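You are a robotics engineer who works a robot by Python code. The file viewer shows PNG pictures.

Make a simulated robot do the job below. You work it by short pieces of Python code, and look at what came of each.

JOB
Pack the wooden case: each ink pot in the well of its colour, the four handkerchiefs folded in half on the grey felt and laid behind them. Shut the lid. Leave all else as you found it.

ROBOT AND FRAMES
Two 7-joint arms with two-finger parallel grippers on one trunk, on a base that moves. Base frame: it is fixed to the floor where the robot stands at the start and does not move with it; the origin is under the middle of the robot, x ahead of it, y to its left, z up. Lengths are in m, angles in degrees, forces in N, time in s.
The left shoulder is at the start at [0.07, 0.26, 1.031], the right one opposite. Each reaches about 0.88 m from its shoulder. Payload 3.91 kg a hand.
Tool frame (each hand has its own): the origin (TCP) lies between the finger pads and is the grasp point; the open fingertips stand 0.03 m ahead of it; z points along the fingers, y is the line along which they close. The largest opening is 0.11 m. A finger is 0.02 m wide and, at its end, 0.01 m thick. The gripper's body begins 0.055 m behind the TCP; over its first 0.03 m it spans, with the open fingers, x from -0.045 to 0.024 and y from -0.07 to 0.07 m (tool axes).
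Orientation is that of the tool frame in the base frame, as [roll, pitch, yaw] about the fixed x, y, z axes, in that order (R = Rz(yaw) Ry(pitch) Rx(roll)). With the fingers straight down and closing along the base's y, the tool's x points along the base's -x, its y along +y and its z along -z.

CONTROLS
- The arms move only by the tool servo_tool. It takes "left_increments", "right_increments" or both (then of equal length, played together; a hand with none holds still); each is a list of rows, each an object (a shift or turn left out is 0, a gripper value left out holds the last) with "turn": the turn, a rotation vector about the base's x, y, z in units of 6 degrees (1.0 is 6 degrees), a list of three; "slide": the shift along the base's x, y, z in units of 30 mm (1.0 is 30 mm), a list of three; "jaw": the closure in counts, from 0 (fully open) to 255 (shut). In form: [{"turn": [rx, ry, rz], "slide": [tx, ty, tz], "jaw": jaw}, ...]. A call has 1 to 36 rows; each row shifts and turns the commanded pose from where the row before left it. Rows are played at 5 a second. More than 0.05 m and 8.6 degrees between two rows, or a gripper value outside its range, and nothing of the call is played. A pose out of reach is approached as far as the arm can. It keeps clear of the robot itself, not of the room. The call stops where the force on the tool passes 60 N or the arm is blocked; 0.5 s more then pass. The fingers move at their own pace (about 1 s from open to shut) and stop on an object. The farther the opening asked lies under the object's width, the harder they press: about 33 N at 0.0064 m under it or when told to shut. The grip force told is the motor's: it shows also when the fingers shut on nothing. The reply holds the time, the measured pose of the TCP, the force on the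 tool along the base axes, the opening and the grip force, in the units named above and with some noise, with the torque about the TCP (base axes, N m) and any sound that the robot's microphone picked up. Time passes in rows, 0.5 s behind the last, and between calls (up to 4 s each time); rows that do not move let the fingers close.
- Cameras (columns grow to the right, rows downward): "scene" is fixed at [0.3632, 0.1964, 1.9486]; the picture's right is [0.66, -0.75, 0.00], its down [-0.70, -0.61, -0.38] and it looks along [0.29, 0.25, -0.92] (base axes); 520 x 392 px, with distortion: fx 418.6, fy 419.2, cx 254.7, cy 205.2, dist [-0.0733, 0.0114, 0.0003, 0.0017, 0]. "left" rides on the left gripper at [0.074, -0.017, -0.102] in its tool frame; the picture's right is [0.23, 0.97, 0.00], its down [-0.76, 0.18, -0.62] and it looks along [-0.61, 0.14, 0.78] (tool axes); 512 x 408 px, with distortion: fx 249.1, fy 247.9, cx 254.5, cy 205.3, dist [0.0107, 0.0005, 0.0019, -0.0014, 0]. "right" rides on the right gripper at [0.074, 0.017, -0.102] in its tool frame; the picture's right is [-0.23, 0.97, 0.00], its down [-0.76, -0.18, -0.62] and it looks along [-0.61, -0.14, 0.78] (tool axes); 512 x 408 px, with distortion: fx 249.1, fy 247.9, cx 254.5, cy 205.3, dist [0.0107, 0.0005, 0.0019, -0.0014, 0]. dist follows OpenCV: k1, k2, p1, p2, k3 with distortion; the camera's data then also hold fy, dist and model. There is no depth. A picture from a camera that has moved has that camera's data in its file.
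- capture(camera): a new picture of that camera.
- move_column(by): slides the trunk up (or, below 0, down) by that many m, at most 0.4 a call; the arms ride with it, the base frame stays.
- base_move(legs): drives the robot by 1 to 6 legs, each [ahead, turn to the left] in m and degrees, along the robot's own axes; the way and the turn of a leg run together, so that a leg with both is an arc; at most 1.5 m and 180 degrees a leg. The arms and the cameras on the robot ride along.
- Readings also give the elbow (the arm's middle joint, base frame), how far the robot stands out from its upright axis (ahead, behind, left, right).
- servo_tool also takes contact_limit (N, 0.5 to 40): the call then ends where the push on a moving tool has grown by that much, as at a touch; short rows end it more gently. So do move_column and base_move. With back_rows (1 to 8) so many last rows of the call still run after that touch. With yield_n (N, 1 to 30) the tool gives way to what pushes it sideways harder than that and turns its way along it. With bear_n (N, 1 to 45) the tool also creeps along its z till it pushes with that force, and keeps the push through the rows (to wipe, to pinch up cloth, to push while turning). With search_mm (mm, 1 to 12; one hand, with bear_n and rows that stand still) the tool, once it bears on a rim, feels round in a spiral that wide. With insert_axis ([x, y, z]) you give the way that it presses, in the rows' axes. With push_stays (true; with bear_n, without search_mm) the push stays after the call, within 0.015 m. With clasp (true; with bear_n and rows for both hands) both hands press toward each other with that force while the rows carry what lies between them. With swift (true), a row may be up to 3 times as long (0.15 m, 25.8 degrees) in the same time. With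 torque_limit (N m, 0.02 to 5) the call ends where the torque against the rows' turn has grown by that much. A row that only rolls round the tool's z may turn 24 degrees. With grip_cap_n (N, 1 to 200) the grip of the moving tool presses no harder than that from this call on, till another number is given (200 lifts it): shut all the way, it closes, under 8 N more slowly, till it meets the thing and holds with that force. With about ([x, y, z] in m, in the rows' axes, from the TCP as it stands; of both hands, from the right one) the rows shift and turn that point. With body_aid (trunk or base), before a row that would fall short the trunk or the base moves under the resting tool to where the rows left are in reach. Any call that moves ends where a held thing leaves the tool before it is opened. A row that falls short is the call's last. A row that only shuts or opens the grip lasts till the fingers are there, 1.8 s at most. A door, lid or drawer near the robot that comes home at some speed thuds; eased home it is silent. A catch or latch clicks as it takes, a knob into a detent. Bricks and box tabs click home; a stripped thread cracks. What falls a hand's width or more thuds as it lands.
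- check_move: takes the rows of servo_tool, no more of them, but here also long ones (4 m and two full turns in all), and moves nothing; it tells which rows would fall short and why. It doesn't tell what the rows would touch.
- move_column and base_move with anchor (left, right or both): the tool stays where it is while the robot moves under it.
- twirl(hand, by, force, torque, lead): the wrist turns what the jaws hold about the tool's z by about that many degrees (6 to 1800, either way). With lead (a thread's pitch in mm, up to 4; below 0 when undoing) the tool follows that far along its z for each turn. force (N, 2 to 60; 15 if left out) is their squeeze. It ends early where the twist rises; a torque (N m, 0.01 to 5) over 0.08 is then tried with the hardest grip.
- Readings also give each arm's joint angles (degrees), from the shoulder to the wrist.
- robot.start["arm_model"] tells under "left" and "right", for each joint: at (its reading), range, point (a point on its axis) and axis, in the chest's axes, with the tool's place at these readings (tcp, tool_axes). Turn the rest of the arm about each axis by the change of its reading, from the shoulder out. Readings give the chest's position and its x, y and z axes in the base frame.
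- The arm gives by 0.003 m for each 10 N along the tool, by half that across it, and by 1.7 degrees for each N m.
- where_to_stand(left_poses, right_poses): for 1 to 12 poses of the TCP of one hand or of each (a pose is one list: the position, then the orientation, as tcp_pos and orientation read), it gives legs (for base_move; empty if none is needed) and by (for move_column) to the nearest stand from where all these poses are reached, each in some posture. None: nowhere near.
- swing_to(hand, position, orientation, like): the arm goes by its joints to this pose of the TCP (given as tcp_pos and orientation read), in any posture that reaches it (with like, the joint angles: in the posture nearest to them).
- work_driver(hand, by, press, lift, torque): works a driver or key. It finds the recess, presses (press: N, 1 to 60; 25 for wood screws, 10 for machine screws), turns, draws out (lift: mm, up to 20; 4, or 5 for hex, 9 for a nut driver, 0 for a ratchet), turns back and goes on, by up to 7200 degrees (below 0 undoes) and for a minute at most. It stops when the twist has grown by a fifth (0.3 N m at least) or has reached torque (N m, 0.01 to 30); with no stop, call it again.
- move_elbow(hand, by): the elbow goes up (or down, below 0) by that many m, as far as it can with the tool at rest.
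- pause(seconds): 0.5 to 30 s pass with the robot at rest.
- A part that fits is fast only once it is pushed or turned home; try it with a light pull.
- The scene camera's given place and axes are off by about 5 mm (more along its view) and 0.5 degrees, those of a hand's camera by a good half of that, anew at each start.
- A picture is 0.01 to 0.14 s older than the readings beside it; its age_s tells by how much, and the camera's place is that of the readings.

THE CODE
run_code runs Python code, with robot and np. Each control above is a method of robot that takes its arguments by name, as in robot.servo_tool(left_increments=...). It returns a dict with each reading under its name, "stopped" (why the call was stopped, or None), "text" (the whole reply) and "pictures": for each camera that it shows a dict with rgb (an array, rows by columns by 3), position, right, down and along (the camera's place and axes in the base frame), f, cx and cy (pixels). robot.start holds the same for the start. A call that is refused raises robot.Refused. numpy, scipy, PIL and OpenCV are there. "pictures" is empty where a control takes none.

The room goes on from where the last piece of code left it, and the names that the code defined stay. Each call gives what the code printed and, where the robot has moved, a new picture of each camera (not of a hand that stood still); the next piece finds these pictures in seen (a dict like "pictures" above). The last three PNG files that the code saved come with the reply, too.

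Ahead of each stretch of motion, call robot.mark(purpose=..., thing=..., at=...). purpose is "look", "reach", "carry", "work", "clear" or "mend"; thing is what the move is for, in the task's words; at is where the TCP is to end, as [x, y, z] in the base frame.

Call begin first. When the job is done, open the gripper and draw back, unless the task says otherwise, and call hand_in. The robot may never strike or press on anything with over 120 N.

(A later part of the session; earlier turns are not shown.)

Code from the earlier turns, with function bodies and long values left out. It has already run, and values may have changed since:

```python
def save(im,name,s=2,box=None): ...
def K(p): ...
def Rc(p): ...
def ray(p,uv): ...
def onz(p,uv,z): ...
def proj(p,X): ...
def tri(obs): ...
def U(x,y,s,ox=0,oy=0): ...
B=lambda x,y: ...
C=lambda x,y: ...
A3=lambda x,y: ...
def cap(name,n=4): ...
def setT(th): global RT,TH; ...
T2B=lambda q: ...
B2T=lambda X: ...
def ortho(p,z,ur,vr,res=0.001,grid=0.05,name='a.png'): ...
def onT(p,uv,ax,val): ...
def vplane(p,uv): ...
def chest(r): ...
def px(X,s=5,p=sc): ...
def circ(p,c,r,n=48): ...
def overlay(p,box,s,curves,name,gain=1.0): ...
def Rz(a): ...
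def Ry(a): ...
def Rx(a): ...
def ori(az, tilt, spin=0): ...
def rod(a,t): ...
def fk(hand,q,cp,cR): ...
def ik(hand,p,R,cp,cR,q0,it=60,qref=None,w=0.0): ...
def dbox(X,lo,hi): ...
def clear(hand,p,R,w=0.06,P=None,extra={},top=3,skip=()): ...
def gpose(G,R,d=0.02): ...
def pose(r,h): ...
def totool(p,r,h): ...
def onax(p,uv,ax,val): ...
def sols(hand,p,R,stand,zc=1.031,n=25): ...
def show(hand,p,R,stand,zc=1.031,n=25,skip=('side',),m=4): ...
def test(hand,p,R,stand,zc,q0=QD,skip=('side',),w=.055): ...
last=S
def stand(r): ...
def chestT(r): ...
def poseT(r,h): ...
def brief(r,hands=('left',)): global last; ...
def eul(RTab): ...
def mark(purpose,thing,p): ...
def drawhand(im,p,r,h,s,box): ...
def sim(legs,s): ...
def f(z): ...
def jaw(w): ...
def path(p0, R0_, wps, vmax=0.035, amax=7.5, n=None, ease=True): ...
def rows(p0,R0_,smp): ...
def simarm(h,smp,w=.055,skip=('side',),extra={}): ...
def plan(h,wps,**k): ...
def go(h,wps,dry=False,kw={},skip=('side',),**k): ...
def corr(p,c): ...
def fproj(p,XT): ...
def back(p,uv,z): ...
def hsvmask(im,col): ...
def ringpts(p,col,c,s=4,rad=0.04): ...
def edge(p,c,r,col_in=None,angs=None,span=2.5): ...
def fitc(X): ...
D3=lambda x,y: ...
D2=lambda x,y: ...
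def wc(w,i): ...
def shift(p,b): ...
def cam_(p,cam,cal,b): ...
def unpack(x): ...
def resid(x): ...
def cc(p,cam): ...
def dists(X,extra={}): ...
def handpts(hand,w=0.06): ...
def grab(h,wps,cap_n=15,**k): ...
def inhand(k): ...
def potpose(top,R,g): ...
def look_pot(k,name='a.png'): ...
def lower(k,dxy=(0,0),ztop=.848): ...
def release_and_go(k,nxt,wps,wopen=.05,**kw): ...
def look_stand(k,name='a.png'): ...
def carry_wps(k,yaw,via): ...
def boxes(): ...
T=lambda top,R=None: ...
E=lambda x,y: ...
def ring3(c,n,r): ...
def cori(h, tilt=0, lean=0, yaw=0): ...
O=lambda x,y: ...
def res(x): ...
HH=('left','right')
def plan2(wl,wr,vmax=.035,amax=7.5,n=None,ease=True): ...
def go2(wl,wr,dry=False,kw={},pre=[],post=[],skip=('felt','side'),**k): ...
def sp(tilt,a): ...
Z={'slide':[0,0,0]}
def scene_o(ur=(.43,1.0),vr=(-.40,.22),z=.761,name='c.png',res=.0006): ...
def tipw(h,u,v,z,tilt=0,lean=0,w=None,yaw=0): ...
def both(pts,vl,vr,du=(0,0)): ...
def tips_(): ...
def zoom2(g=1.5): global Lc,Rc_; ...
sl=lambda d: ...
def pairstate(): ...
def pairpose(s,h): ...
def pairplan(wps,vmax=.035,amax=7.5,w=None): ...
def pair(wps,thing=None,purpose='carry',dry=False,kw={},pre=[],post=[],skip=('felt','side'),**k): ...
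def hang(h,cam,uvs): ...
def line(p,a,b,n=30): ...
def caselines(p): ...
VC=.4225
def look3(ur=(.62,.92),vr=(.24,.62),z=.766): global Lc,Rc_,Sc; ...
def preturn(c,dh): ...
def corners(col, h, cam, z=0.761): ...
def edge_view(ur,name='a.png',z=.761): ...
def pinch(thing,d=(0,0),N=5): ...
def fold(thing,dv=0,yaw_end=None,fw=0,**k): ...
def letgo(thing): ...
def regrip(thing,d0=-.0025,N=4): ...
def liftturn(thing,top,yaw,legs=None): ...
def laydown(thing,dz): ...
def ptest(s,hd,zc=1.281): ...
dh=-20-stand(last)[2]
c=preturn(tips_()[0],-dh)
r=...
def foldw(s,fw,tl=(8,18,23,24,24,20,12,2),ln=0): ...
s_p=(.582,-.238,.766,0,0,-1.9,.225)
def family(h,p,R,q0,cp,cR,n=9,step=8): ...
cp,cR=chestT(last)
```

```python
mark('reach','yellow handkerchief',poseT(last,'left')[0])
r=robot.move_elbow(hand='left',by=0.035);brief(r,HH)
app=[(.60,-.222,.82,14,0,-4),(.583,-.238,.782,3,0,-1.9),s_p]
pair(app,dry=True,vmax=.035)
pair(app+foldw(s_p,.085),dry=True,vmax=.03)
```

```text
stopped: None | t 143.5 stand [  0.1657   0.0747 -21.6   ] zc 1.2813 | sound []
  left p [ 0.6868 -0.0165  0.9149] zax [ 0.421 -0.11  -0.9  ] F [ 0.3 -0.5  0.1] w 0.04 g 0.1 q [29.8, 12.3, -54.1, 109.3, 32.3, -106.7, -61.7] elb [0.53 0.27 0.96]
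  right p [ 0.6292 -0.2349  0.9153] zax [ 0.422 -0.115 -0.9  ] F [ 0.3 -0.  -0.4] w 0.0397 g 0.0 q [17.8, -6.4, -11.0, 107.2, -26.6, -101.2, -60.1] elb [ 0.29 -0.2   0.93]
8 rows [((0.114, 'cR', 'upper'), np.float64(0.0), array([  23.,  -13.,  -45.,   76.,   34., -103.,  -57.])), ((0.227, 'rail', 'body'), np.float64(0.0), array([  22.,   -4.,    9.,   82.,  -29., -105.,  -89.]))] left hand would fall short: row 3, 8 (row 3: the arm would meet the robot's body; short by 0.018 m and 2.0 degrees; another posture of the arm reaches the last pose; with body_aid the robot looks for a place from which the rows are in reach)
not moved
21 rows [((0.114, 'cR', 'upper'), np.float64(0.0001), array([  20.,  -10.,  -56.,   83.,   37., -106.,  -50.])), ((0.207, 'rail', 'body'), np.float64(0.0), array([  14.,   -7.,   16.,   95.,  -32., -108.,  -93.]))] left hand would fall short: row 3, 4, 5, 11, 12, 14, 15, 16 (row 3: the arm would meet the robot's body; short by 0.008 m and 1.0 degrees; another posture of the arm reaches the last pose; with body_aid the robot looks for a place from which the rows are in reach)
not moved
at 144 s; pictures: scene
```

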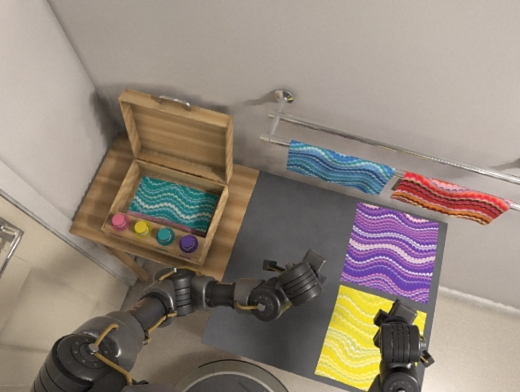

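```python
def chk(wps,**k):
    a,smp=pairplan(wps,**k);t=robot.check_move(**a)['text'];return len(smp['left']),t[:150]
for v in (-.16,-.18,-.2,-.22,-.238):
    print(v,chk([(.60,v+.01,.82,14,0,-4),(.582,v,.766,0,0,-1.9,.225)]))
print('wide span, same left',chk([(.60,-.26,.82,14,0,-4,.30),(.582,-.276,.766,0,0,-1.9,.30)]))
print('slow',chk(app,vmax=.012,amax=3))
print('far',chk([(.68,-.222,.82,14,0,-4),(.68,-.238,.766,0,0,-1.9,.225)]))
print('down first',chk([(.66,-.14,.79,3,0,-10),(.582,-.238,.775,0,0,-1.9,.225)]))
```

```text
-0.16 (7, "left hand would fall short: row 2, 3, 4 (row 2: the arm would meet the robot's body; short by 0.005 m and 1.0 degrees; another posture of the arm reac")
-0.18 (7, "left hand would fall short: row 2, 3, 4 (row 2: the arm would meet the robot's body; short by 0.006 m and 1.0 degrees; another posture of the arm reac")
-0.2 (7, "left hand would fall short: row 2, 3 (row 2: the arm would meet the robot's body; short by 0.004 m and 1.0 degrees; another posture of the arm reaches")
-0.22 (8, "left hand would fall short: row 3, 4 (row 3: the arm would meet the robot's body; short by 0.025 m and 3.0 degrees; another posture of the arm reaches")
-0.238 (8, "left hand would fall short: row 3, 8 (row 3: the arm would meet the robot's body; short by 0.02 m and 2.0 degrees; another posture of the arm reaches ")
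wide span, same left (10, "left hand would fall short: row 4, 10 (row 4: the arm would meet the robot's body; short by 0.019 m and 2.0 degrees; another posture of the arm reache")
slow (20, "left hand would fall short: row 7, 8, 9, 10 (row 7: the arm would meet the robot's body; short by 0.009 m and 1.0 degrees; another posture of the arm ")
far (7, "left hand would fall short: row 6, 7 (row 6: the arm would meet the robot's body; short by 0.016 m and 4.0 degrees; another posture of the arm reaches")
down first (9, "left hand would fall short: row 8, 9 (row 8: the arm would meet the robot's body; short by 0.01 m and 1.0 degrees; another posture of the arm reaches ")
at 144 s; pictures: scene
```

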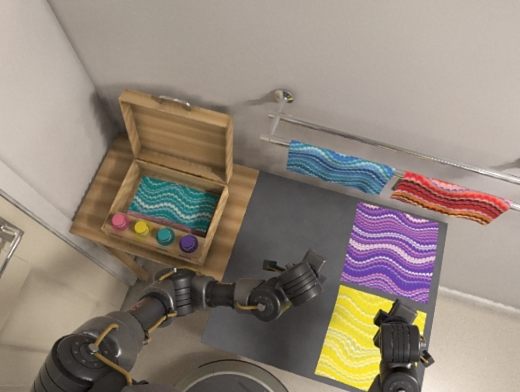

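```python
def segd(x,a,b):
    t=np.clip((x-a)@(b-a)/((b-a)@(b-a)),0,1);return np.linalg.norm(x-a-t*(b-a))
def AB(h,q):
    P,A,t,R=fk(h,q,np.zeros(3),np.eye(3));sg=-1 if h=='left' else 1
    c=t+R@[.08,sg*.018,-.11]
    return round(segd(c,P[3],P[4]),3),round(float(np.linalg.norm(c-P[4])),3),np.round(P[3],2).tolist()
for h,q,l in [('left',[7.2,11.4,21.6,115.4,.4,-112.9,28.8],'ok'),('left',[10,6,30,116,-1,-112,2],'bad'),('right',[29,3,-39,115,-17,-109,-31],'bad?'),('right',[42.3,-12.8,-34.3,67.8,-17.3,-98.3,-17.6],'ok'),('left',[11.3,-3.3,-8.1,133.3,-36.5,-112.7,-40.3],'ok'),('left',[19.9,2.1,-29.3,109.9,-13.1,-105.8,-42.4],'ok'),('left',[29.8,12.3,-54.1,109.3,32.3,-106.7,-61.7],'ok'),('right',[45.7,-17,-26.6,39.5,-7.7,-81.4,-31],'ok'),('right',[18.5,-10,-11.7,83.3,-23.4,-104.4,-58],'ok'),('left',[20,-15,-32,78,-7,-102,-29],'ok?'),('left',[23,-13,-45,76,34,-103,-57],'bad')]:
    print(h,l,q,AB(h,q))
def trace(wps,h='left',**k):
    a,smp=pairplan(wps,**k);q=np.array(last[h+'_joint angles']);cp,cR=chestT(last)
    for i,(p,R,w) in enumerate(smp[h]):
        q,e=ik(h,p,R,cp,cR,q);print('   ',i+1,np.round(q).astype(int),AB(h,q))
    print(robot.check_move(**a)['text'][:130])
trace(app);trace([(.68,-.222,.82,14,0,-4),(.68,-.238,.766,0,0,-1.9,.225)])
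```

```text
left ok [7.2, 11.4, 21.6, 115.4, 0.4, -112.9, 28.8] (np.float64(0.074), 0.074, [0.14, 0.35, -0.36])
left bad [10, 6, 30, 116, -1, -112, 2] (np.float64(0.052), 0.056, [0.16, 0.32, -0.36])
right bad? [29, 3, -39, 115, -17, -109, -31] (np.float64(0.06), 0.061, [0.27, -0.26, -0.32])
right ok [42.3, -12.8, -34.3, 67.8, -17.3, -98.3, -17.6] (np.float64(0.069), 0.069, [0.33, -0.16, -0.25])
left ok [11.3, -3.3, -8.1, 133.3, -36.5, -112.7, -40.3] (np.float64(0.063), 0.063, [0.17, 0.23, -0.36])
left ok [19.9, 2.1, -29.3, 109.9, -13.1, -105.8, -42.4] (np.float64(0.072), 0.072, [0.22, 0.26, -0.35])
left ok [29.8, 12.3, -54.1, 109.3, 32.3, -106.7, -61.7] (np.float64(0.084), 0.087, [0.27, 0.32, -0.32])
right ok [45.7, -17, -26.6, 39.5, -7.7, -81.4, -31] (np.float64(0.095), 0.095, [0.35, -0.14, -0.23])
right ok [18.5, -10, -11.7, 83.3, -23.4, -104.4, -58] (np.float64(0.086), 0.086, [0.22, -0.19, -0.34])
left ok? [20, -15, -32, 78, -7, -102, -29] (np.float64(0.068), 0.068, [0.22, 0.15, -0.33])
left bad [23, -13, -45, 76, 34, -103, -57] (np.float64(0.084), 0.087, [0.23, 0.15, -0.33])
    1 [  31   11  -58  108   32 -107  -55] (np.float64(0.077), 0.081, [0.28, 0.31, -0.31])
    2 [  32    8  -63  105   32 -108  -49] (np.float64(0.069), 0.074, [0.29, 0.29, -0.31])
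    3 [  32    5  -64  101   33 -109  -46] (np.float64(0.066), 0.071, [0.28, 0.26, -0.31])
    4 [  31    1  -64   96   34 -109  -45] (np.float64(0.065), 0.071, [0.28, 0.24, -0.32])
    5 [  29   -2  -62   92   34 -108  -46] (np.float64(0.067), 0.072, [0.27, 0.22, -0.32])
    6 [  27   -7  -57   86   35 -107  -49] (np.float64(0.071), 0.076, [0.25, 0.19, -0.33])
    7 [  24  -11  -49   79   35 -105  -55] (np.float64(0.079), 0.083, [0.24, 0.16, -0.33])
    8 [  23  -13  -45   76   34 -103  -57] (np.float64(0.084), 0.087, [0.23, 0.15, -0.33])
left hand would fall short: row 3, 8 (row 3: the arm would meet the robot's body; short by 0.018 m and 2.0 degrees; another postur
    1 [  31   10  -56  105   33 -106  -58] (np.float64(0.081), 0.084, [0.28, 0.3, -0.31])
    2 [  32    5  -56   98   33 -105  -56] (np.float64(0.079), 0.083, [0.29, 0.27, -0.31])
    3 [  32    0  -54   90   34 -104  -56] (np.float64(0.082), 0.085, [0.29, 0.24, -0.31])
    4 [  31   -5  -50   82   34 -102  -58] (np.float64(0.086), 0.088, [0.28, 0.2, -0.31])
    5 [ 31 -10 -44  74  33 -99 -61] (np.float64(0.092), 0.094, [0.28, 0.18, -0.31])
    6 [ 31 -15 -34  64  31 -96 -65] (np.float64(0.1), 0.1, [0.28, 0.15, -0.3])
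    7 [ 32 -17 -29  58  29 -95 -66] (np.float64(0.103), 0.103, [0.28, 0.13, -0.29])
left hand would fall short: row 6, 7 (row 6: the arm would meet the robot's body; short by 0.016 m and 4.0 degrees; another postur
at 144 s; pictures: scene
```

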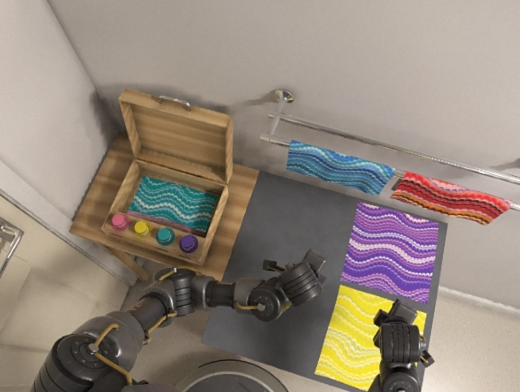

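```python
def simseq(seq,hd,zc=1.281,q0=None,s0=None,pr=True):
    cp=np.array([*stand(last)[:2],zc]);cR=Rz(hd);q={h:np.array(last[h+'_joint angles']) for h in HH} if q0 is None else dict(q0)
    if s0 is None:
        s0=pairstate();d=hd-stand(last)[2];s0[:2]=preturn(s0[:2],-d);s0[5]+=d
    prev=np.array(s0)
    for w in seq:
        s=prev.copy();s[:len(w)]=w;o=[]
        for h in HH:
            mA=9;me=0
            for f in np.linspace(0,1,5)[1:]:
                q[h],e=ik(h,*pairpose(prev+(s-prev)*f,h),cp,cR,q[h]);a=AB(h,q[h]);mA=min(mA,a[0]);me=max(me,e)
            o.append('%s A%.3f y%.2f e%.3f'%(np.round(q[h]).astype(int).tolist(),mA,abs(a[2][1]),me))
        if pr: print('  ',np.round(s[:6],2).tolist(),*o)
        prev=s
    return q
seqY=[(.60,-.235,.815,8,-3,-6),s_p,(.59,-.234,.81,5,-3,-2),(.615,-.215,.86,12,-5,-6),(.655,-.185,.885,20,0,-16),(.61,-.172,.863,22,0,-16),(.535,-.15,.767,2,0,-16),(.55,-.154,.815,14,0,-16),(.59,-.165,.875,28,0,-18),(.665,-.175,.972,38,0,-26)]
for hd in (-28,-33): print(hd);simseq(seqY,hd)
```

```text
-28
   [0.6, -0.24, 0.82, 8.0, -3.0, -6.0] [25, -1, -50, 94, 39, -109, -56] A0.073 y0.23 e0.000 [24, -7, 1, 87, -30, -104, -82] A0.097 y0.21 e0.000
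   [0.58, -0.24, 0.77, 0.0, 0.0, -1.9] [22, -7, -45, 83, 40, -107, -58] A0.074 y0.19 e0.000 [26, -6, 2, 74, -31, -102, -85] A0.109 y0.22 e0.000
   [0.59, -0.23, 0.81, 5.0, -3.0, -2.0] [24, -2, -51, 94, 41, -111, -53] A0.066 y0.23 e0.000 [25, -8, 2, 85, -32, -106, -85] A0.109 y0.21 e0.000
   [0.62, -0.22, 0.86, 12.0, -5.0, -6.0] [25, 3, -47, 105, 29, -113, -47] A0.062 y0.26 e0.000 [24, -9, -1, 94, -31, -108, -80] A0.103 y0.20 e0.000
   [0.66, -0.18, 0.88, 20.0, 0.0, -16.0] [27, 8, -45, 107, 23, -111, -57] A0.064 y0.29 e0.000 [23, -11, -6, 99, -27, -104, -69] A0.096 y0.19 e0.000
   [0.61, -0.17, 0.86, 22.0, 0.0, -16.0] [25, 12, -54, 113, 22, -110, -46] A0.067 y0.32 e0.000 [14, -9, -6, 108, -28, -102, -68] A0.096 y0.19 e0.000
   [0.54, -0.15, 0.77, 2.0, 0.0, -16.0] [11, 4, -43, 103, 27, -110, -62] A0.070 y0.26 e0.000 [9, -9, -5, 99, -27, -108, -69] A0.093 y0.20 e0.000
   [0.55, -0.15, 0.82, 14.0, 0.0, -16.0] [18, 11, -55, 113, 24, -110, -47] A0.067 y0.31 e0.000 [6, -9, -6, 110, -29, -105, -69] A0.094 y0.20 e0.000
   [0.59, -0.16, 0.88, 28.0, 0.0, -18.0] [28, 17, -63, 119, 18, -109, -35] A0.060 y0.35 e0.000 [8, -7, -9, 117, -30, -99, -63] A0.095 y0.21 e0.000
   [0.66, -0.18, 0.97, 38.0, 0.0, -26.0] [33, 16, -50, 120, 20, -106, -57] A0.063 y0.34 e0.000 [22, -4, -20, 117, -30, -105, -44] A0.074 y0.23 e0.000
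-33
   [0.6, -0.24, 0.82, 8.0, -3.0, -6.0] [24, 4, -50, 99, 40, -111, -53] A0.067 y0.26 e0.000 [27, -9, -4, 81, -31, -102, -80] A0.097 y0.20 e0.000
   [0.58, -0.24, 0.77, 0.0, 0.0, -1.9] [20, -2, -44, 88, 42, -109, -57] A0.068 y0.23 e0.000 [30, -8, -4, 67, -31, -99, -83] A0.110 y0.21 e0.000
   [0.59, -0.23, 0.81, 5.0, -3.0, -2.0] [23, 3, -50, 99, 42, -113, -50] A0.061 y0.26 e0.000 [28, -9, -4, 78, -33, -103, -82] A0.109 y0.20 e0.000
   [0.62, -0.22, 0.86, 12.0, -5.0, -6.0] [16, -1, -28, 110, 0, -113, -34] A0.055 y0.24 e0.002 [27, -11, -7, 88, -31, -106, -78] A0.103 y0.18 e0.000
   [0.66, -0.18, 0.88, 20.0, 0.0, -16.0] [19, 5, -27, 112, -1, -112, -46] A0.058 y0.28 e0.003 [25, -13, -11, 94, -27, -102, -67] A0.097 y0.17 e0.000
   [0.61, -0.17, 0.86, 22.0, 0.0, -16.0] [15, 9, -35, 117, -3, -111, -36] A0.060 y0.30 e0.000 [16, -11, -12, 103, -29, -101, -67] A0.097 y0.18 e0.000
   [0.54, -0.15, 0.77, 2.0, 0.0, -16.0] [4, 1, -26, 108, 3, -109, -49] A0.063 y0.25 e0.000 [11, -10, -10, 94, -28, -107, -68] A0.093 y0.19 e0.000
   [0.55, -0.15, 0.82, 14.0, 0.0, -16.0] [7, 8, -36, 117, -1, -110, -36] A0.061 y0.30 e0.000 [9, -10, -11, 106, -29, -104, -68] A0.093 y0.19 e0.000
   [0.59, -0.16, 0.88, 28.0, 0.0, -18.0] [16, 15, -43, 123, -7, -110, -26] A0.055 y0.33 e0.000 [11, -7, -15, 113, -30, -98, -62] A0.095 y0.20 e0.000
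   [0.66, -0.18, 0.97, 38.0, 0.0, -26.0] [22, 12, -30, 125, -3, -108, -49] A0.058 y0.33 e0.000 [25, -5, -25, 113, -28, -103, -44] A0.076 y0.21 e0.000
at 144 s; pictures: none, as the robot has not moved
```

```python
def pairpose(s,h):
    u,v,z,tilt,lean,yaw,span=s;Rn=cori(h,tilt,0,yaw);R=cori(h,tilt,lean if h=='left' else 0,yaw)
    tip=np.array([u,v,z])+Rz(yaw)@np.array([0,span/2*(1 if h=='left' else -1),0])
    return tip-.014*Rn[:,2]-.016*R[:,2],R
def pairstate():
    (pl,Rl),(pr,Rr)=poseT(last,'left'),poseT(last,'right')
    t=np.array([pl+.016*Rl[:,2]+.014*Rr[:,2],pr+.03*Rr[:,2]]);c=t.mean(0);d=t[0]-t[1];yaw=np.degrees(np.arctan2(-d[0],d[1]))
    zl=Rz(-yaw)@Rl[:,2];zr=Rz(-yaw)@Rr[:,2]
    return np.array([*c,np.degrees(np.arcsin((zl[0]+zr[0])/2)),np.degrees(np.arctan2(zl[1],-zl[2])),yaw,np.linalg.norm(d[:2])])
appY=[(.60,-.236,.812,7,-9,-5),(.583,-.238,.78,1,-3,-1.9),s_p]
foldY=[(.588,-.236,.805,4,-8,-2),(.612,-.218,.858,12,-15,-6),(.655,-.188,.884,19,-12,-15),(.633,-.182,.877,22,-11,-16),(.60,-.172,.863,22,-11,-16),(.568,-.163,.83,18,-10,-16),(.545,-.156,.795,10,-7,-16),(.528,-.151,.769,2,0,-16)]
q=simseq(appY+foldY+[(.54,-.154,.815,13,-12,-16),(.585,-.165,.875,27,-16,-19),(.675,-.175,.972,38,-10,-28)],-28)
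dh=-28-stand(last)[2];c=preturn(tips_()[0],-dh);mark('reach','yellow handkerchief',[c[0],c[1],.915])
r=robot.base_move(legs=[[0,dh]]);brief(r,HH)
print(chk(appY),chk(appY+foldY,vmax=.03))
```

```text
[0.6, -0.24, 0.81, 7.0, -9.0, -5.0] [21, -2, -45, 96, 41, -105, -61] A0.079 y0.22 e0.000 [25, -9, 5, 85, -30, -105, -86] A0.099 y0.20 e0.000
   [0.58, -0.24, 0.78, 1.0, -3.0, -1.9] [21, -5, -45, 88, 41, -107, -59] A0.078 y0.20 e0.000 [26, -7, 3, 77, -31, -104, -86] A0.112 y0.22 e0.000
   [0.58, -0.24, 0.77, 0.0, 0.0, -1.9] [22, -7, -45, 83, 41, -107, -58] A0.078 y0.19 e0.000 [26, -6, 2, 74, -30, -102, -86] A0.113 y0.22 e0.000
   [0.59, -0.24, 0.8, 4.0, -8.0, -2.0] [20, -3, -46, 95, 42, -107, -58] A0.077 y0.22 e0.000 [26, -9, 6, 83, -31, -106, -88] A0.112 y0.21 e0.000
   [0.61, -0.22, 0.86, 12.0, -15.0, -6.0] [21, 3, -45, 108, 42, -106, -60] A0.078 y0.26 e0.000 [24, -13, 6, 94, -30, -108, -86] A0.108 y0.18 e0.000
   [0.66, -0.19, 0.88, 19.0, -12.0, -15.0] [22, 5, -39, 109, 39, -106, -73] A0.083 y0.28 e0.000 [23, -11, -4, 98, -27, -105, -70] A0.097 y0.18 e0.000
   [0.63, -0.18, 0.88, 22.0, -11.0, -16.0] [21, 9, -45, 113, 38, -104, -66] A0.091 y0.30 e0.000 [18, -10, -6, 105, -28, -103, -69] A0.097 y0.19 e0.000
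   [0.6, -0.17, 0.86, 22.0, -11.0, -16.0] [19, 13, -52, 117, 37, -103, -58] A0.085 y0.32 e0.000 [12, -10, -6, 110, -29, -103, -69] A0.097 y0.19 e0.000
   [0.57, -0.16, 0.83, 18.0, -10.0, -16.0] [15, 12, -53, 116, 38, -102, -59] A0.085 y0.32 e0.000 [8, -9, -6, 111, -29, -103, -69] A0.098 y0.20 e0.000
   [0.55, -0.16, 0.8, 10.0, -7.0, -16.0] [12, 8, -49, 111, 39, -105, -65] A0.087 y0.29 e0.000 [7, -9, -5, 106, -29, -106, -70] A0.096 y0.20 e0.000
   [0.53, -0.15, 0.77, 2.0, 0.0, -16.0] [14, 6, -50, 103, 38, -111, -65] A0.081 y0.28 e0.000 [8, -10, -4, 100, -28, -109, -70] A0.093 y0.19 e0.000
   [0.54, -0.15, 0.82, 13.0, -12.0, -16.0] [10, 10, -49, 117, 40, -103, -65] A0.083 y0.30 e0.000 [5, -10, -5, 111, -29, -106, -71] A0.094 y0.19 e0.000
   [0.58, -0.16, 0.88, 27.0, -16.0, -19.0] [15, 15, -51, 123, 38, -96, -59] A0.091 y0.33 e0.000 [8, -7, -9, 118, -30, -101, -62] A0.093 y0.21 e0.000
   [0.68, -0.18, 0.97, 38.0, -10.0, -28.0] [26, 11, -39, 120, 38, -101, -81] A0.095 y0.31 e0.000 [24, -3, -22, 116, -31, -105, -39] A0.070 y0.23 e0.000
stopped: None | t 144.6 stand [  0.1628   0.0753 -27.8   ] zc 1.2813 | sound []
  left p [ 0.6739 -0.0727  0.9144] zax [ 0.405 -0.156 -0.901] F [ 0.2 -0.1  0.5] w 0.04 g 0.1 q [29.7, 12.2, -53.9, 109.3, 32.1, -106.7, -61.7] elb [0.55 0.23 0.96]
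  right p [ 0.5926 -0.283   0.916 ] zax [ 0.406 -0.162 -0.9  ] F [ 0.3  0.3 -0.5] w 0.0397 g 0.1 q [17.9, -6.4, -11.1, 107.1, -26.6, -101.3, -60.0] elb [ 0.26 -0.21  0.93]
(7, 'every row is in reach') (21, 'every row is in reach')
at 145 s; pictures: scene, right, left
```

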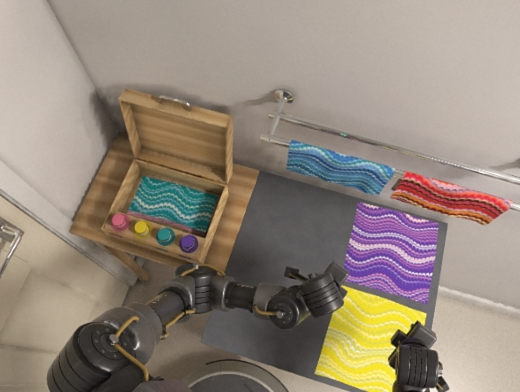

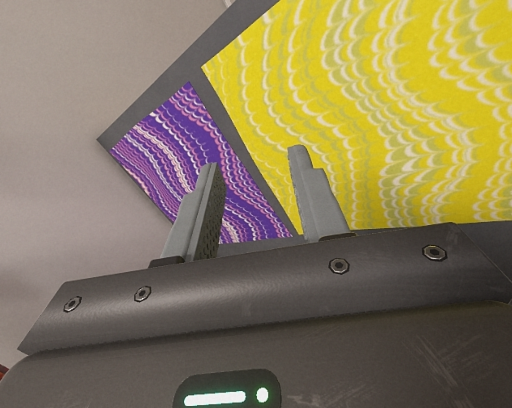

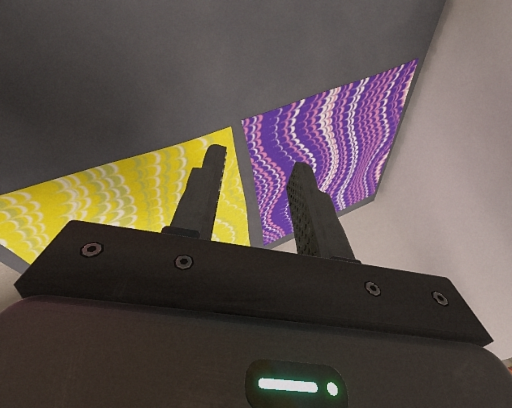

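```python
r=pair(appY,'yellow handkerchief','reach',vmax=.033)
Lc=cc(cap('left',2),'left');Rc_=cc(cap('right',2),'right');edge_view((.44,.73));print(tips_())
```

```text
7 rows [((0.114, 'cR', 'upper'), np.float64(0.0), array([  22.,   -7.,  -45.,   82.,   40., -106.,  -58.])), ((0.241, 'rail', 'wr'), np.float64(0.0001), array([  27.,   -6.,    2.,   74.,  -30., -102.,  -86.]))] every row is in reach
stopped: None | t 146.5 stand [  0.1629   0.0753 -27.8   ] zc 1.2809 | sound []
  left p [ 0.5849 -0.1261  0.7962] zax [-0.    -0.003 -1.   ] F [0.  0.1 0.5] w 0.04 g 0.0 q [21.5, -7.3, -44.4, 82.6, 38.2, -106.2, -57.0] elb [0.45 0.14 0.94]
  right p [ 0.5778 -0.3515  0.7958] zax [-0.002  0.    -1.   ] F [ 0.3 -0.   0. ] w 0.0397 g 0.0 q [26.3, -5.4, 0.9, 74.4, -26.2, -102.1, -88.7] elb [ 0.29 -0.25  0.96]
pair [ 0.5813 -0.2388  0.766  -0.0498 -0.2    -1.8302  0.2254]
[[ 0.5849 -0.1263  0.7662]
 [ 0.5777 -0.3515  0.7658]]
at 147 s; pictures: scene, right, left, a.png
```

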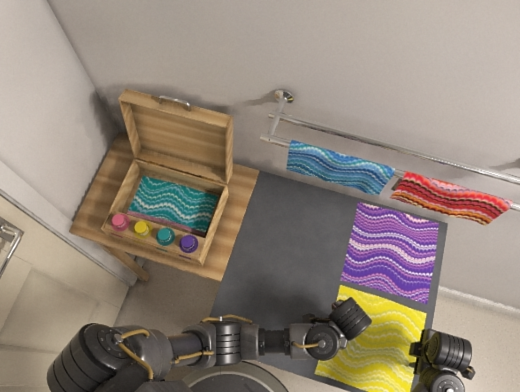

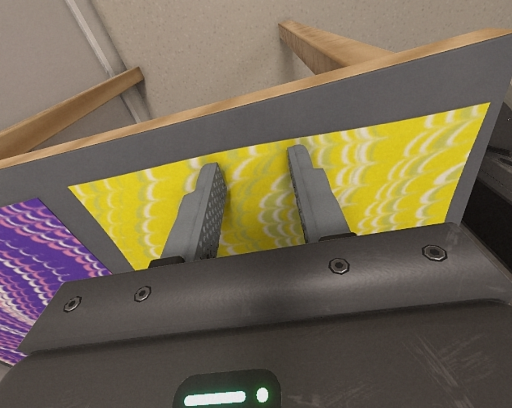

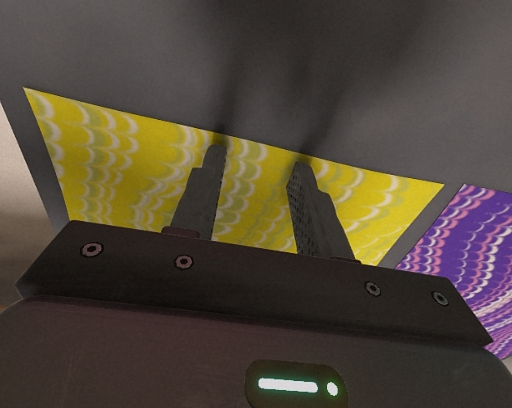

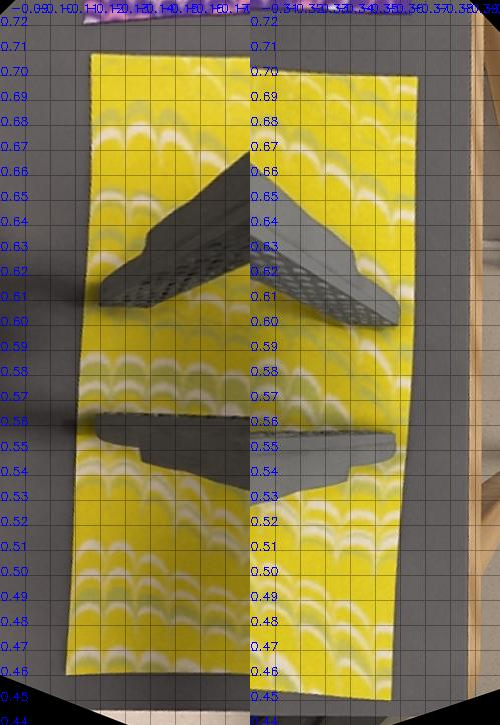

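```python
r=pinch('yellow handkerchief',(-.0008,-.0027))
Lc=cc(cap('left',2),'left');Rc_=cc(cap('right',2),'right');edge_view((.44,.73));print(tips_())
```

```text
stopped: None | t 149.2 stand [  0.1629   0.0753 -27.8   ] zc 1.2809 | sound []
  left p [ 0.5842 -0.1266  0.7914] zax [ 0.002  0.002 -1.   ] F [0.3 1.  5.8] w 0.0019 g 32.8 q [21.4, -7.6, -44.1, 81.5, 37.9, -105.4, -57.0] elb [0.45 0.14 0.94]
  right p [ 0.575  -0.3507  0.7913] zax [ 0.002 -0.002 -1.   ] F [-0.3 -0.9  3.6] w 0.0019 g 32.9 q [25.8, -5.1, 0.7, 74.5, -26.4, -101.3, -88.5] elb [ 0.29 -0.25  0.96]
[[ 0.5842 -0.1265  0.7614]
 [ 0.5751 -0.3508  0.7613]]
at 149 s; pictures: scene, right, left, a.png
```

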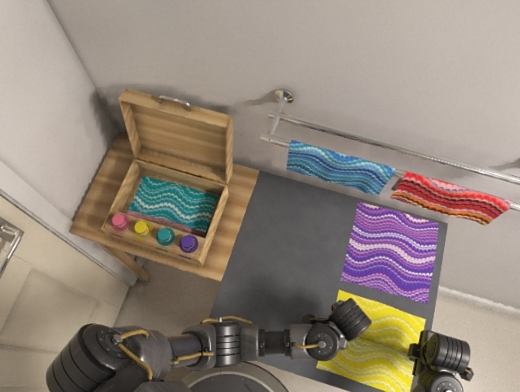

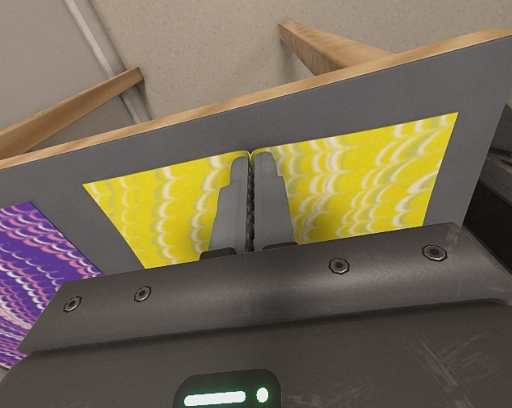

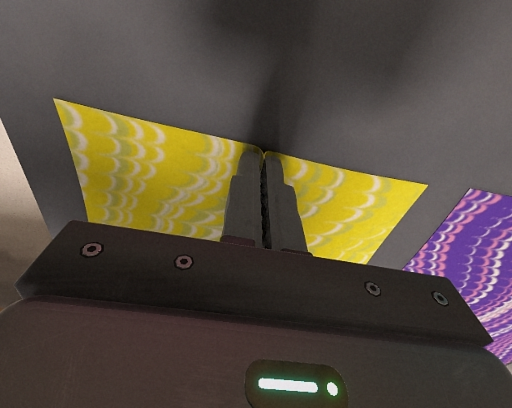

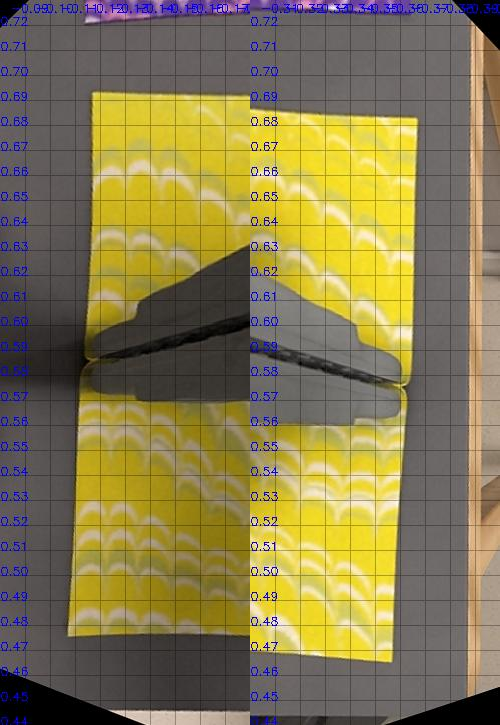

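```python
def along(c,yaw,du): q=np.array(c)+(Rz(yaw)@[du,0,0])[:2];return (q[0],q[1])
def laywps(c,yaw,ln):
    return [(*along(c,yaw,du),z,t,l*ln,yaw) for du,z,t,l in ((-.008,.878,21,1),(-.032,.876,22,1),(-.063,.864,22,1),(-.096,.832,18,.9),(-.12,.798,10,.6),(-.137,.770,2,0))]
cY=(.662,-.195)
foldY=[(.587,-.237,.807,4,-8,-2),(.612,-.222,.861,12,-15,-6),(*cY,.887,19,-12,-15)]+laywps(cY,-15,-11)
r=pair(foldY,'yellow handkerchief','work',vmax=.022)
if r: zoom2()
```

```text
20 rows [((0.118, 'cR', 'upper'), np.float64(0.0), array([  14.,    4.,  -49.,  101.,   35., -111.,  -63.])), ((0.217, 'rail', 'body'), np.float64(0.0), array([   9.,   -9.,   -5.,   99.,  -24., -109.,  -74.]))] every row is in reach
stopped: None | t 153.7 stand [  0.1628   0.0753 -27.8   ] zc 1.2819 | sound []
  left p [ 0.5576 -0.0498  0.8004] zax [ 0.035 -0.009 -0.999] F [0.8 0.4 5.4] w 0.0019 g 33.0 q [14.2, 4.2, -48.7, 101.5, 35.1, -110.4, -62.7] elb [0.45 0.23 0.92]
  right p [ 0.4997 -0.2672  0.8003] zax [ 0.031 -0.005 -1.   ] F [0.2 1.  4.5] w 0.0019 g 32.8 q [9.0, -7.4, -6.8, 99.3, -18.8, -108.3, -77.2] elb [ 0.21 -0.18  0.92]
pair [  0.5296  -0.1587   0.7704   1.9503   0.0009 -14.9248   0.2249]
at 154 s; pictures: scene, right, left, a.png, b.png
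```

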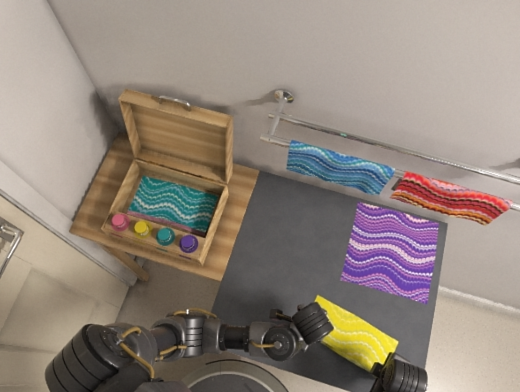

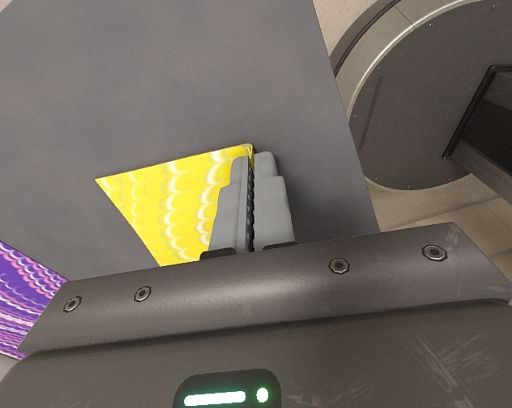

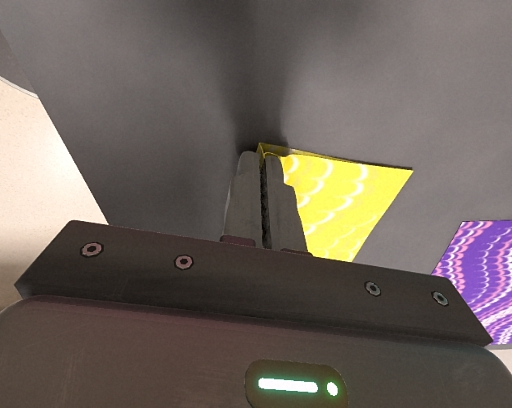

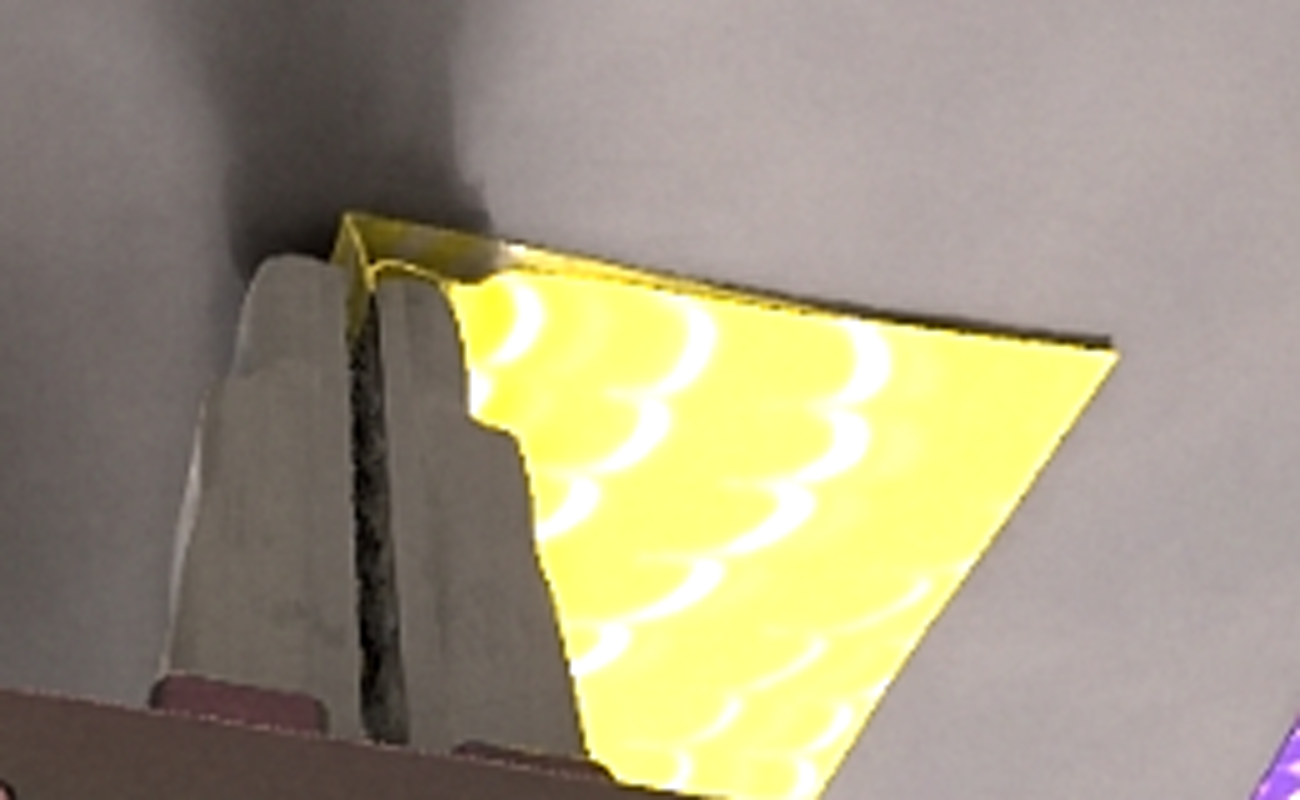

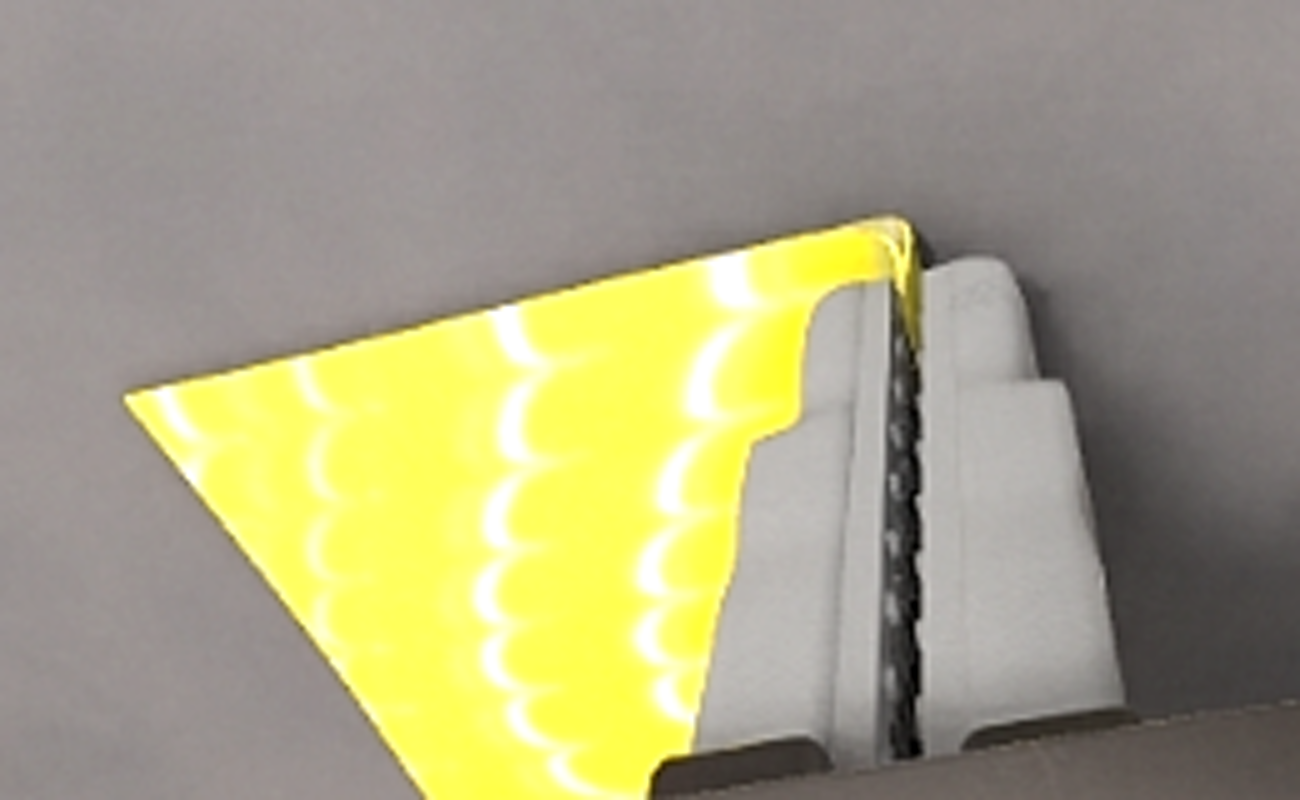

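```python
s=pairstate();Q=Rz(s[5])
mark('clear','yellow handkerchief',poseT(last,'left')[0]+Q@[-.01,0,0])
rw=[{'slide':sl(Q@[-.006,0,.001])},{'slide':sl(Q@[-.001,0,0]),'jaw':jaw(.022)},{'slide':sl(Q@[-.003,0,0]),'jaw':jaw(.032)},Z,Z,Z,Z]
r=robot.servo_tool(left_increments=rw,right_increments=rw);brief(r,HH);print(pairstate());zoom2(1.1)
```

```text
stopped: None | t 155.3 stand [  0.1629   0.0753 -27.8   ] zc 1.2817 | sound []
  left p [ 0.5479 -0.0479  0.7988] zax [ 0.035 -0.009 -0.999] F [ 0.2 -0.4  0.8] w 0.0319 g 0.0 q [13.6, 4.8, -50.2, 102.9, 34.9, -110.5, -61.1] elb [0.45 0.23 0.92]
  right p [ 0.4904 -0.2656  0.7987] zax [ 0.03  -0.004 -1.   ] F [ 0.7 -0.5 -0.4] w 0.0319 g 0.1 q [7.5, -7.3, -6.6, 101.1, -19.0, -108.7, -77.4] elb [ 0.2  -0.18  0.91]
[  0.5201  -0.1569   0.7688   1.9005  -0.0068 -14.8139   0.2252]
at 155 s; pictures: scene, right, left, a.png, b.png
```

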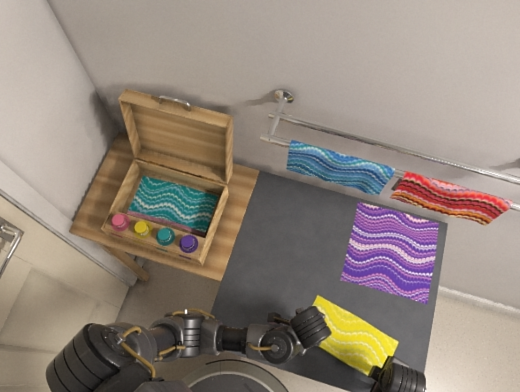

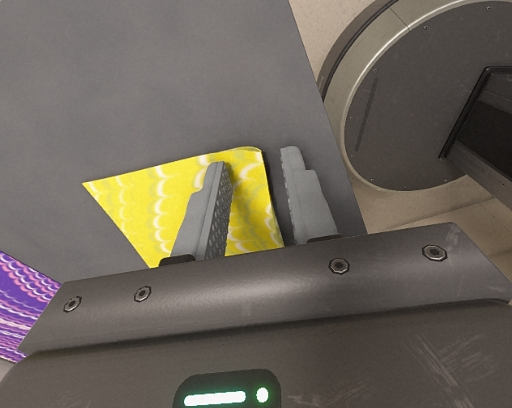

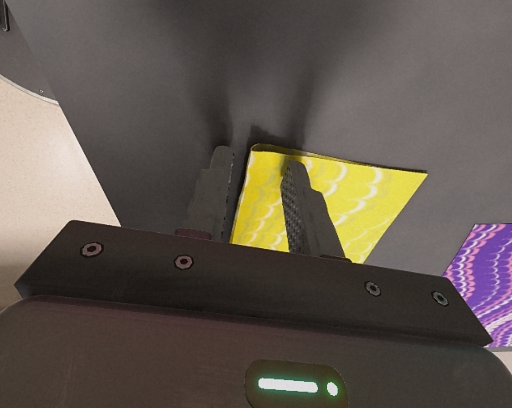

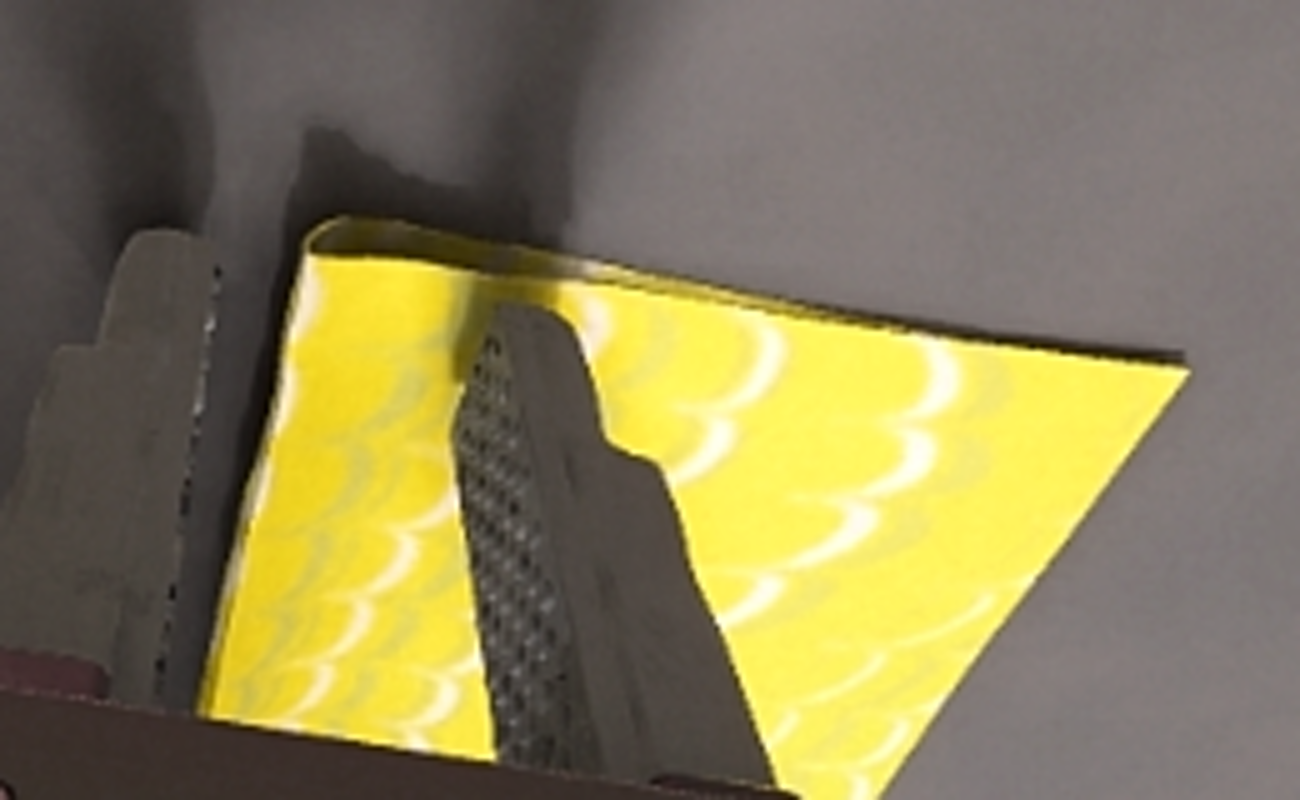

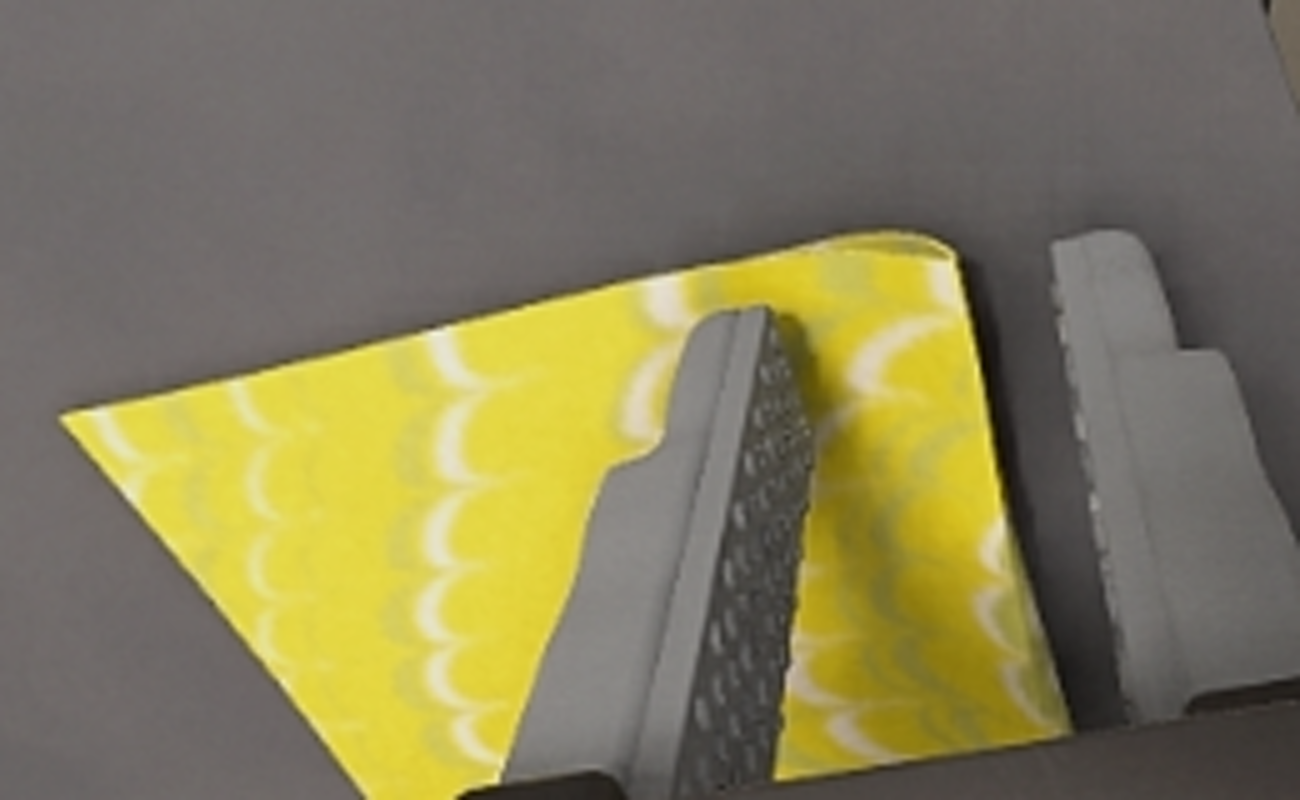

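```python
r=regrip('yellow handkerchief',d0=-.002);zoom2(1.1)
s=pairstate()
liftY=[(*along(s[:2],s[5],.012),.815,13,-12,s[5]),(*along(s[:2],s[5],.055),.875,27,-16,s[5]-2),(.68,-.16,.975,38,-8,-24)]
print(chk(liftY,vmax=.032))
q=simseq(liftY,stand(last)[2]);s1=np.r_[liftY[-1],s[6]];dh=20-stand(last)[2];s1[:2]=preturn(s1[:2],-dh);s1[5]+=dh;print(s1)
q=simseq([(.765,.40,.975,38,0,8),(.825,VC,.958,37,0,0),(.858,VC,.898,36,0,0),(.759,VC,.792,9,0,0)],20,q0=q,s0=s1)
```

```text
stopped: None | t 157.4 stand [  0.1628   0.0753 -27.8   ] zc 1.2817 | sound []
  left p [ 0.5602 -0.0513  0.7921] zax [ 0.034 -0.009 -0.999] F [-1.5 -0.3  3.5] w 0.0019 g 33.6 q [13.6, 3.5, -47.5, 100.0, 34.6, -108.9, -63.8] elb [0.44 0.22 0.92]
  right p [ 0.5019 -0.2692  0.792 ] zax [ 0.03  -0.004 -1.   ] F [-0.1  0.   1.3] w 0.0019 g 32.7 q [9.2, -7.0, -6.9, 97.7, -18.9, -106.9, -76.8] elb [ 0.21 -0.18  0.92]
(11, 'every row is in reach')
   [0.54, -0.16, 0.82, 13.0, -12.0, -15.0] [10, 8, -47, 115, 37, -102, -63] A0.085 y0.29 e0.000 [7, -7, -7, 110, -20, -106, -77] A0.101 y0.21 e0.000
   [0.59, -0.17, 0.88, 27.0, -16.0, -17.0] [17, 15, -53, 122, 34, -97, -52] A0.088 y0.33 e0.000 [9, -5, -10, 117, -20, -100, -72] A0.103 y0.22 e0.000
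   [0.68, -0.16, 0.98, 38.0, -8.0, -24.0] [28, 15, -43, 122, 32, -103, -69] A0.087 y0.34 e0.000 [25, -2, -26, 114, -21, -103, -48] A0.078 y0.24 e0.000
[ 0.6845  0.3004  0.975  38.     -8.     23.8     0.2255]
   [0.76, 0.4, 0.98, 38.0, 0.0, 8.0] [35, -7, -2, 93, 31, -91, -128] A0.117 y0.21 e0.000 [45, -4, -44, 86, -17, -100, -20] A0.067 y0.21 e0.000
   [0.82, 0.42, 0.96, 37.0, 0.0, 0.0] [48, -13, 16, 68, 19, -79, -138] A0.160 y0.19 e0.000 [52, -7, -47, 67, -13, -93, -14] A0.069 y0.19 e0.000
   [0.86, 0.42, 0.9, 36.0, 0.0, 0.0] [53, -12, 22, 48, 14, -64, -137] A0.171 y0.19 e0.000 [54, -8, -50, 51, -11, -79, -14] A0.081 y0.18 e0.000
   [0.76, 0.42, 0.79, 9.0, 0.0, 0.0] [52, -6, 7, 32, 24, -74, -134] A0.170 y0.22 e0.000 [48, -17, -28, 38, -18, -81, -21] A0.092 y0.14 e0.000
at 157 s; pictures: scene, right, left, a.png, b.png
```

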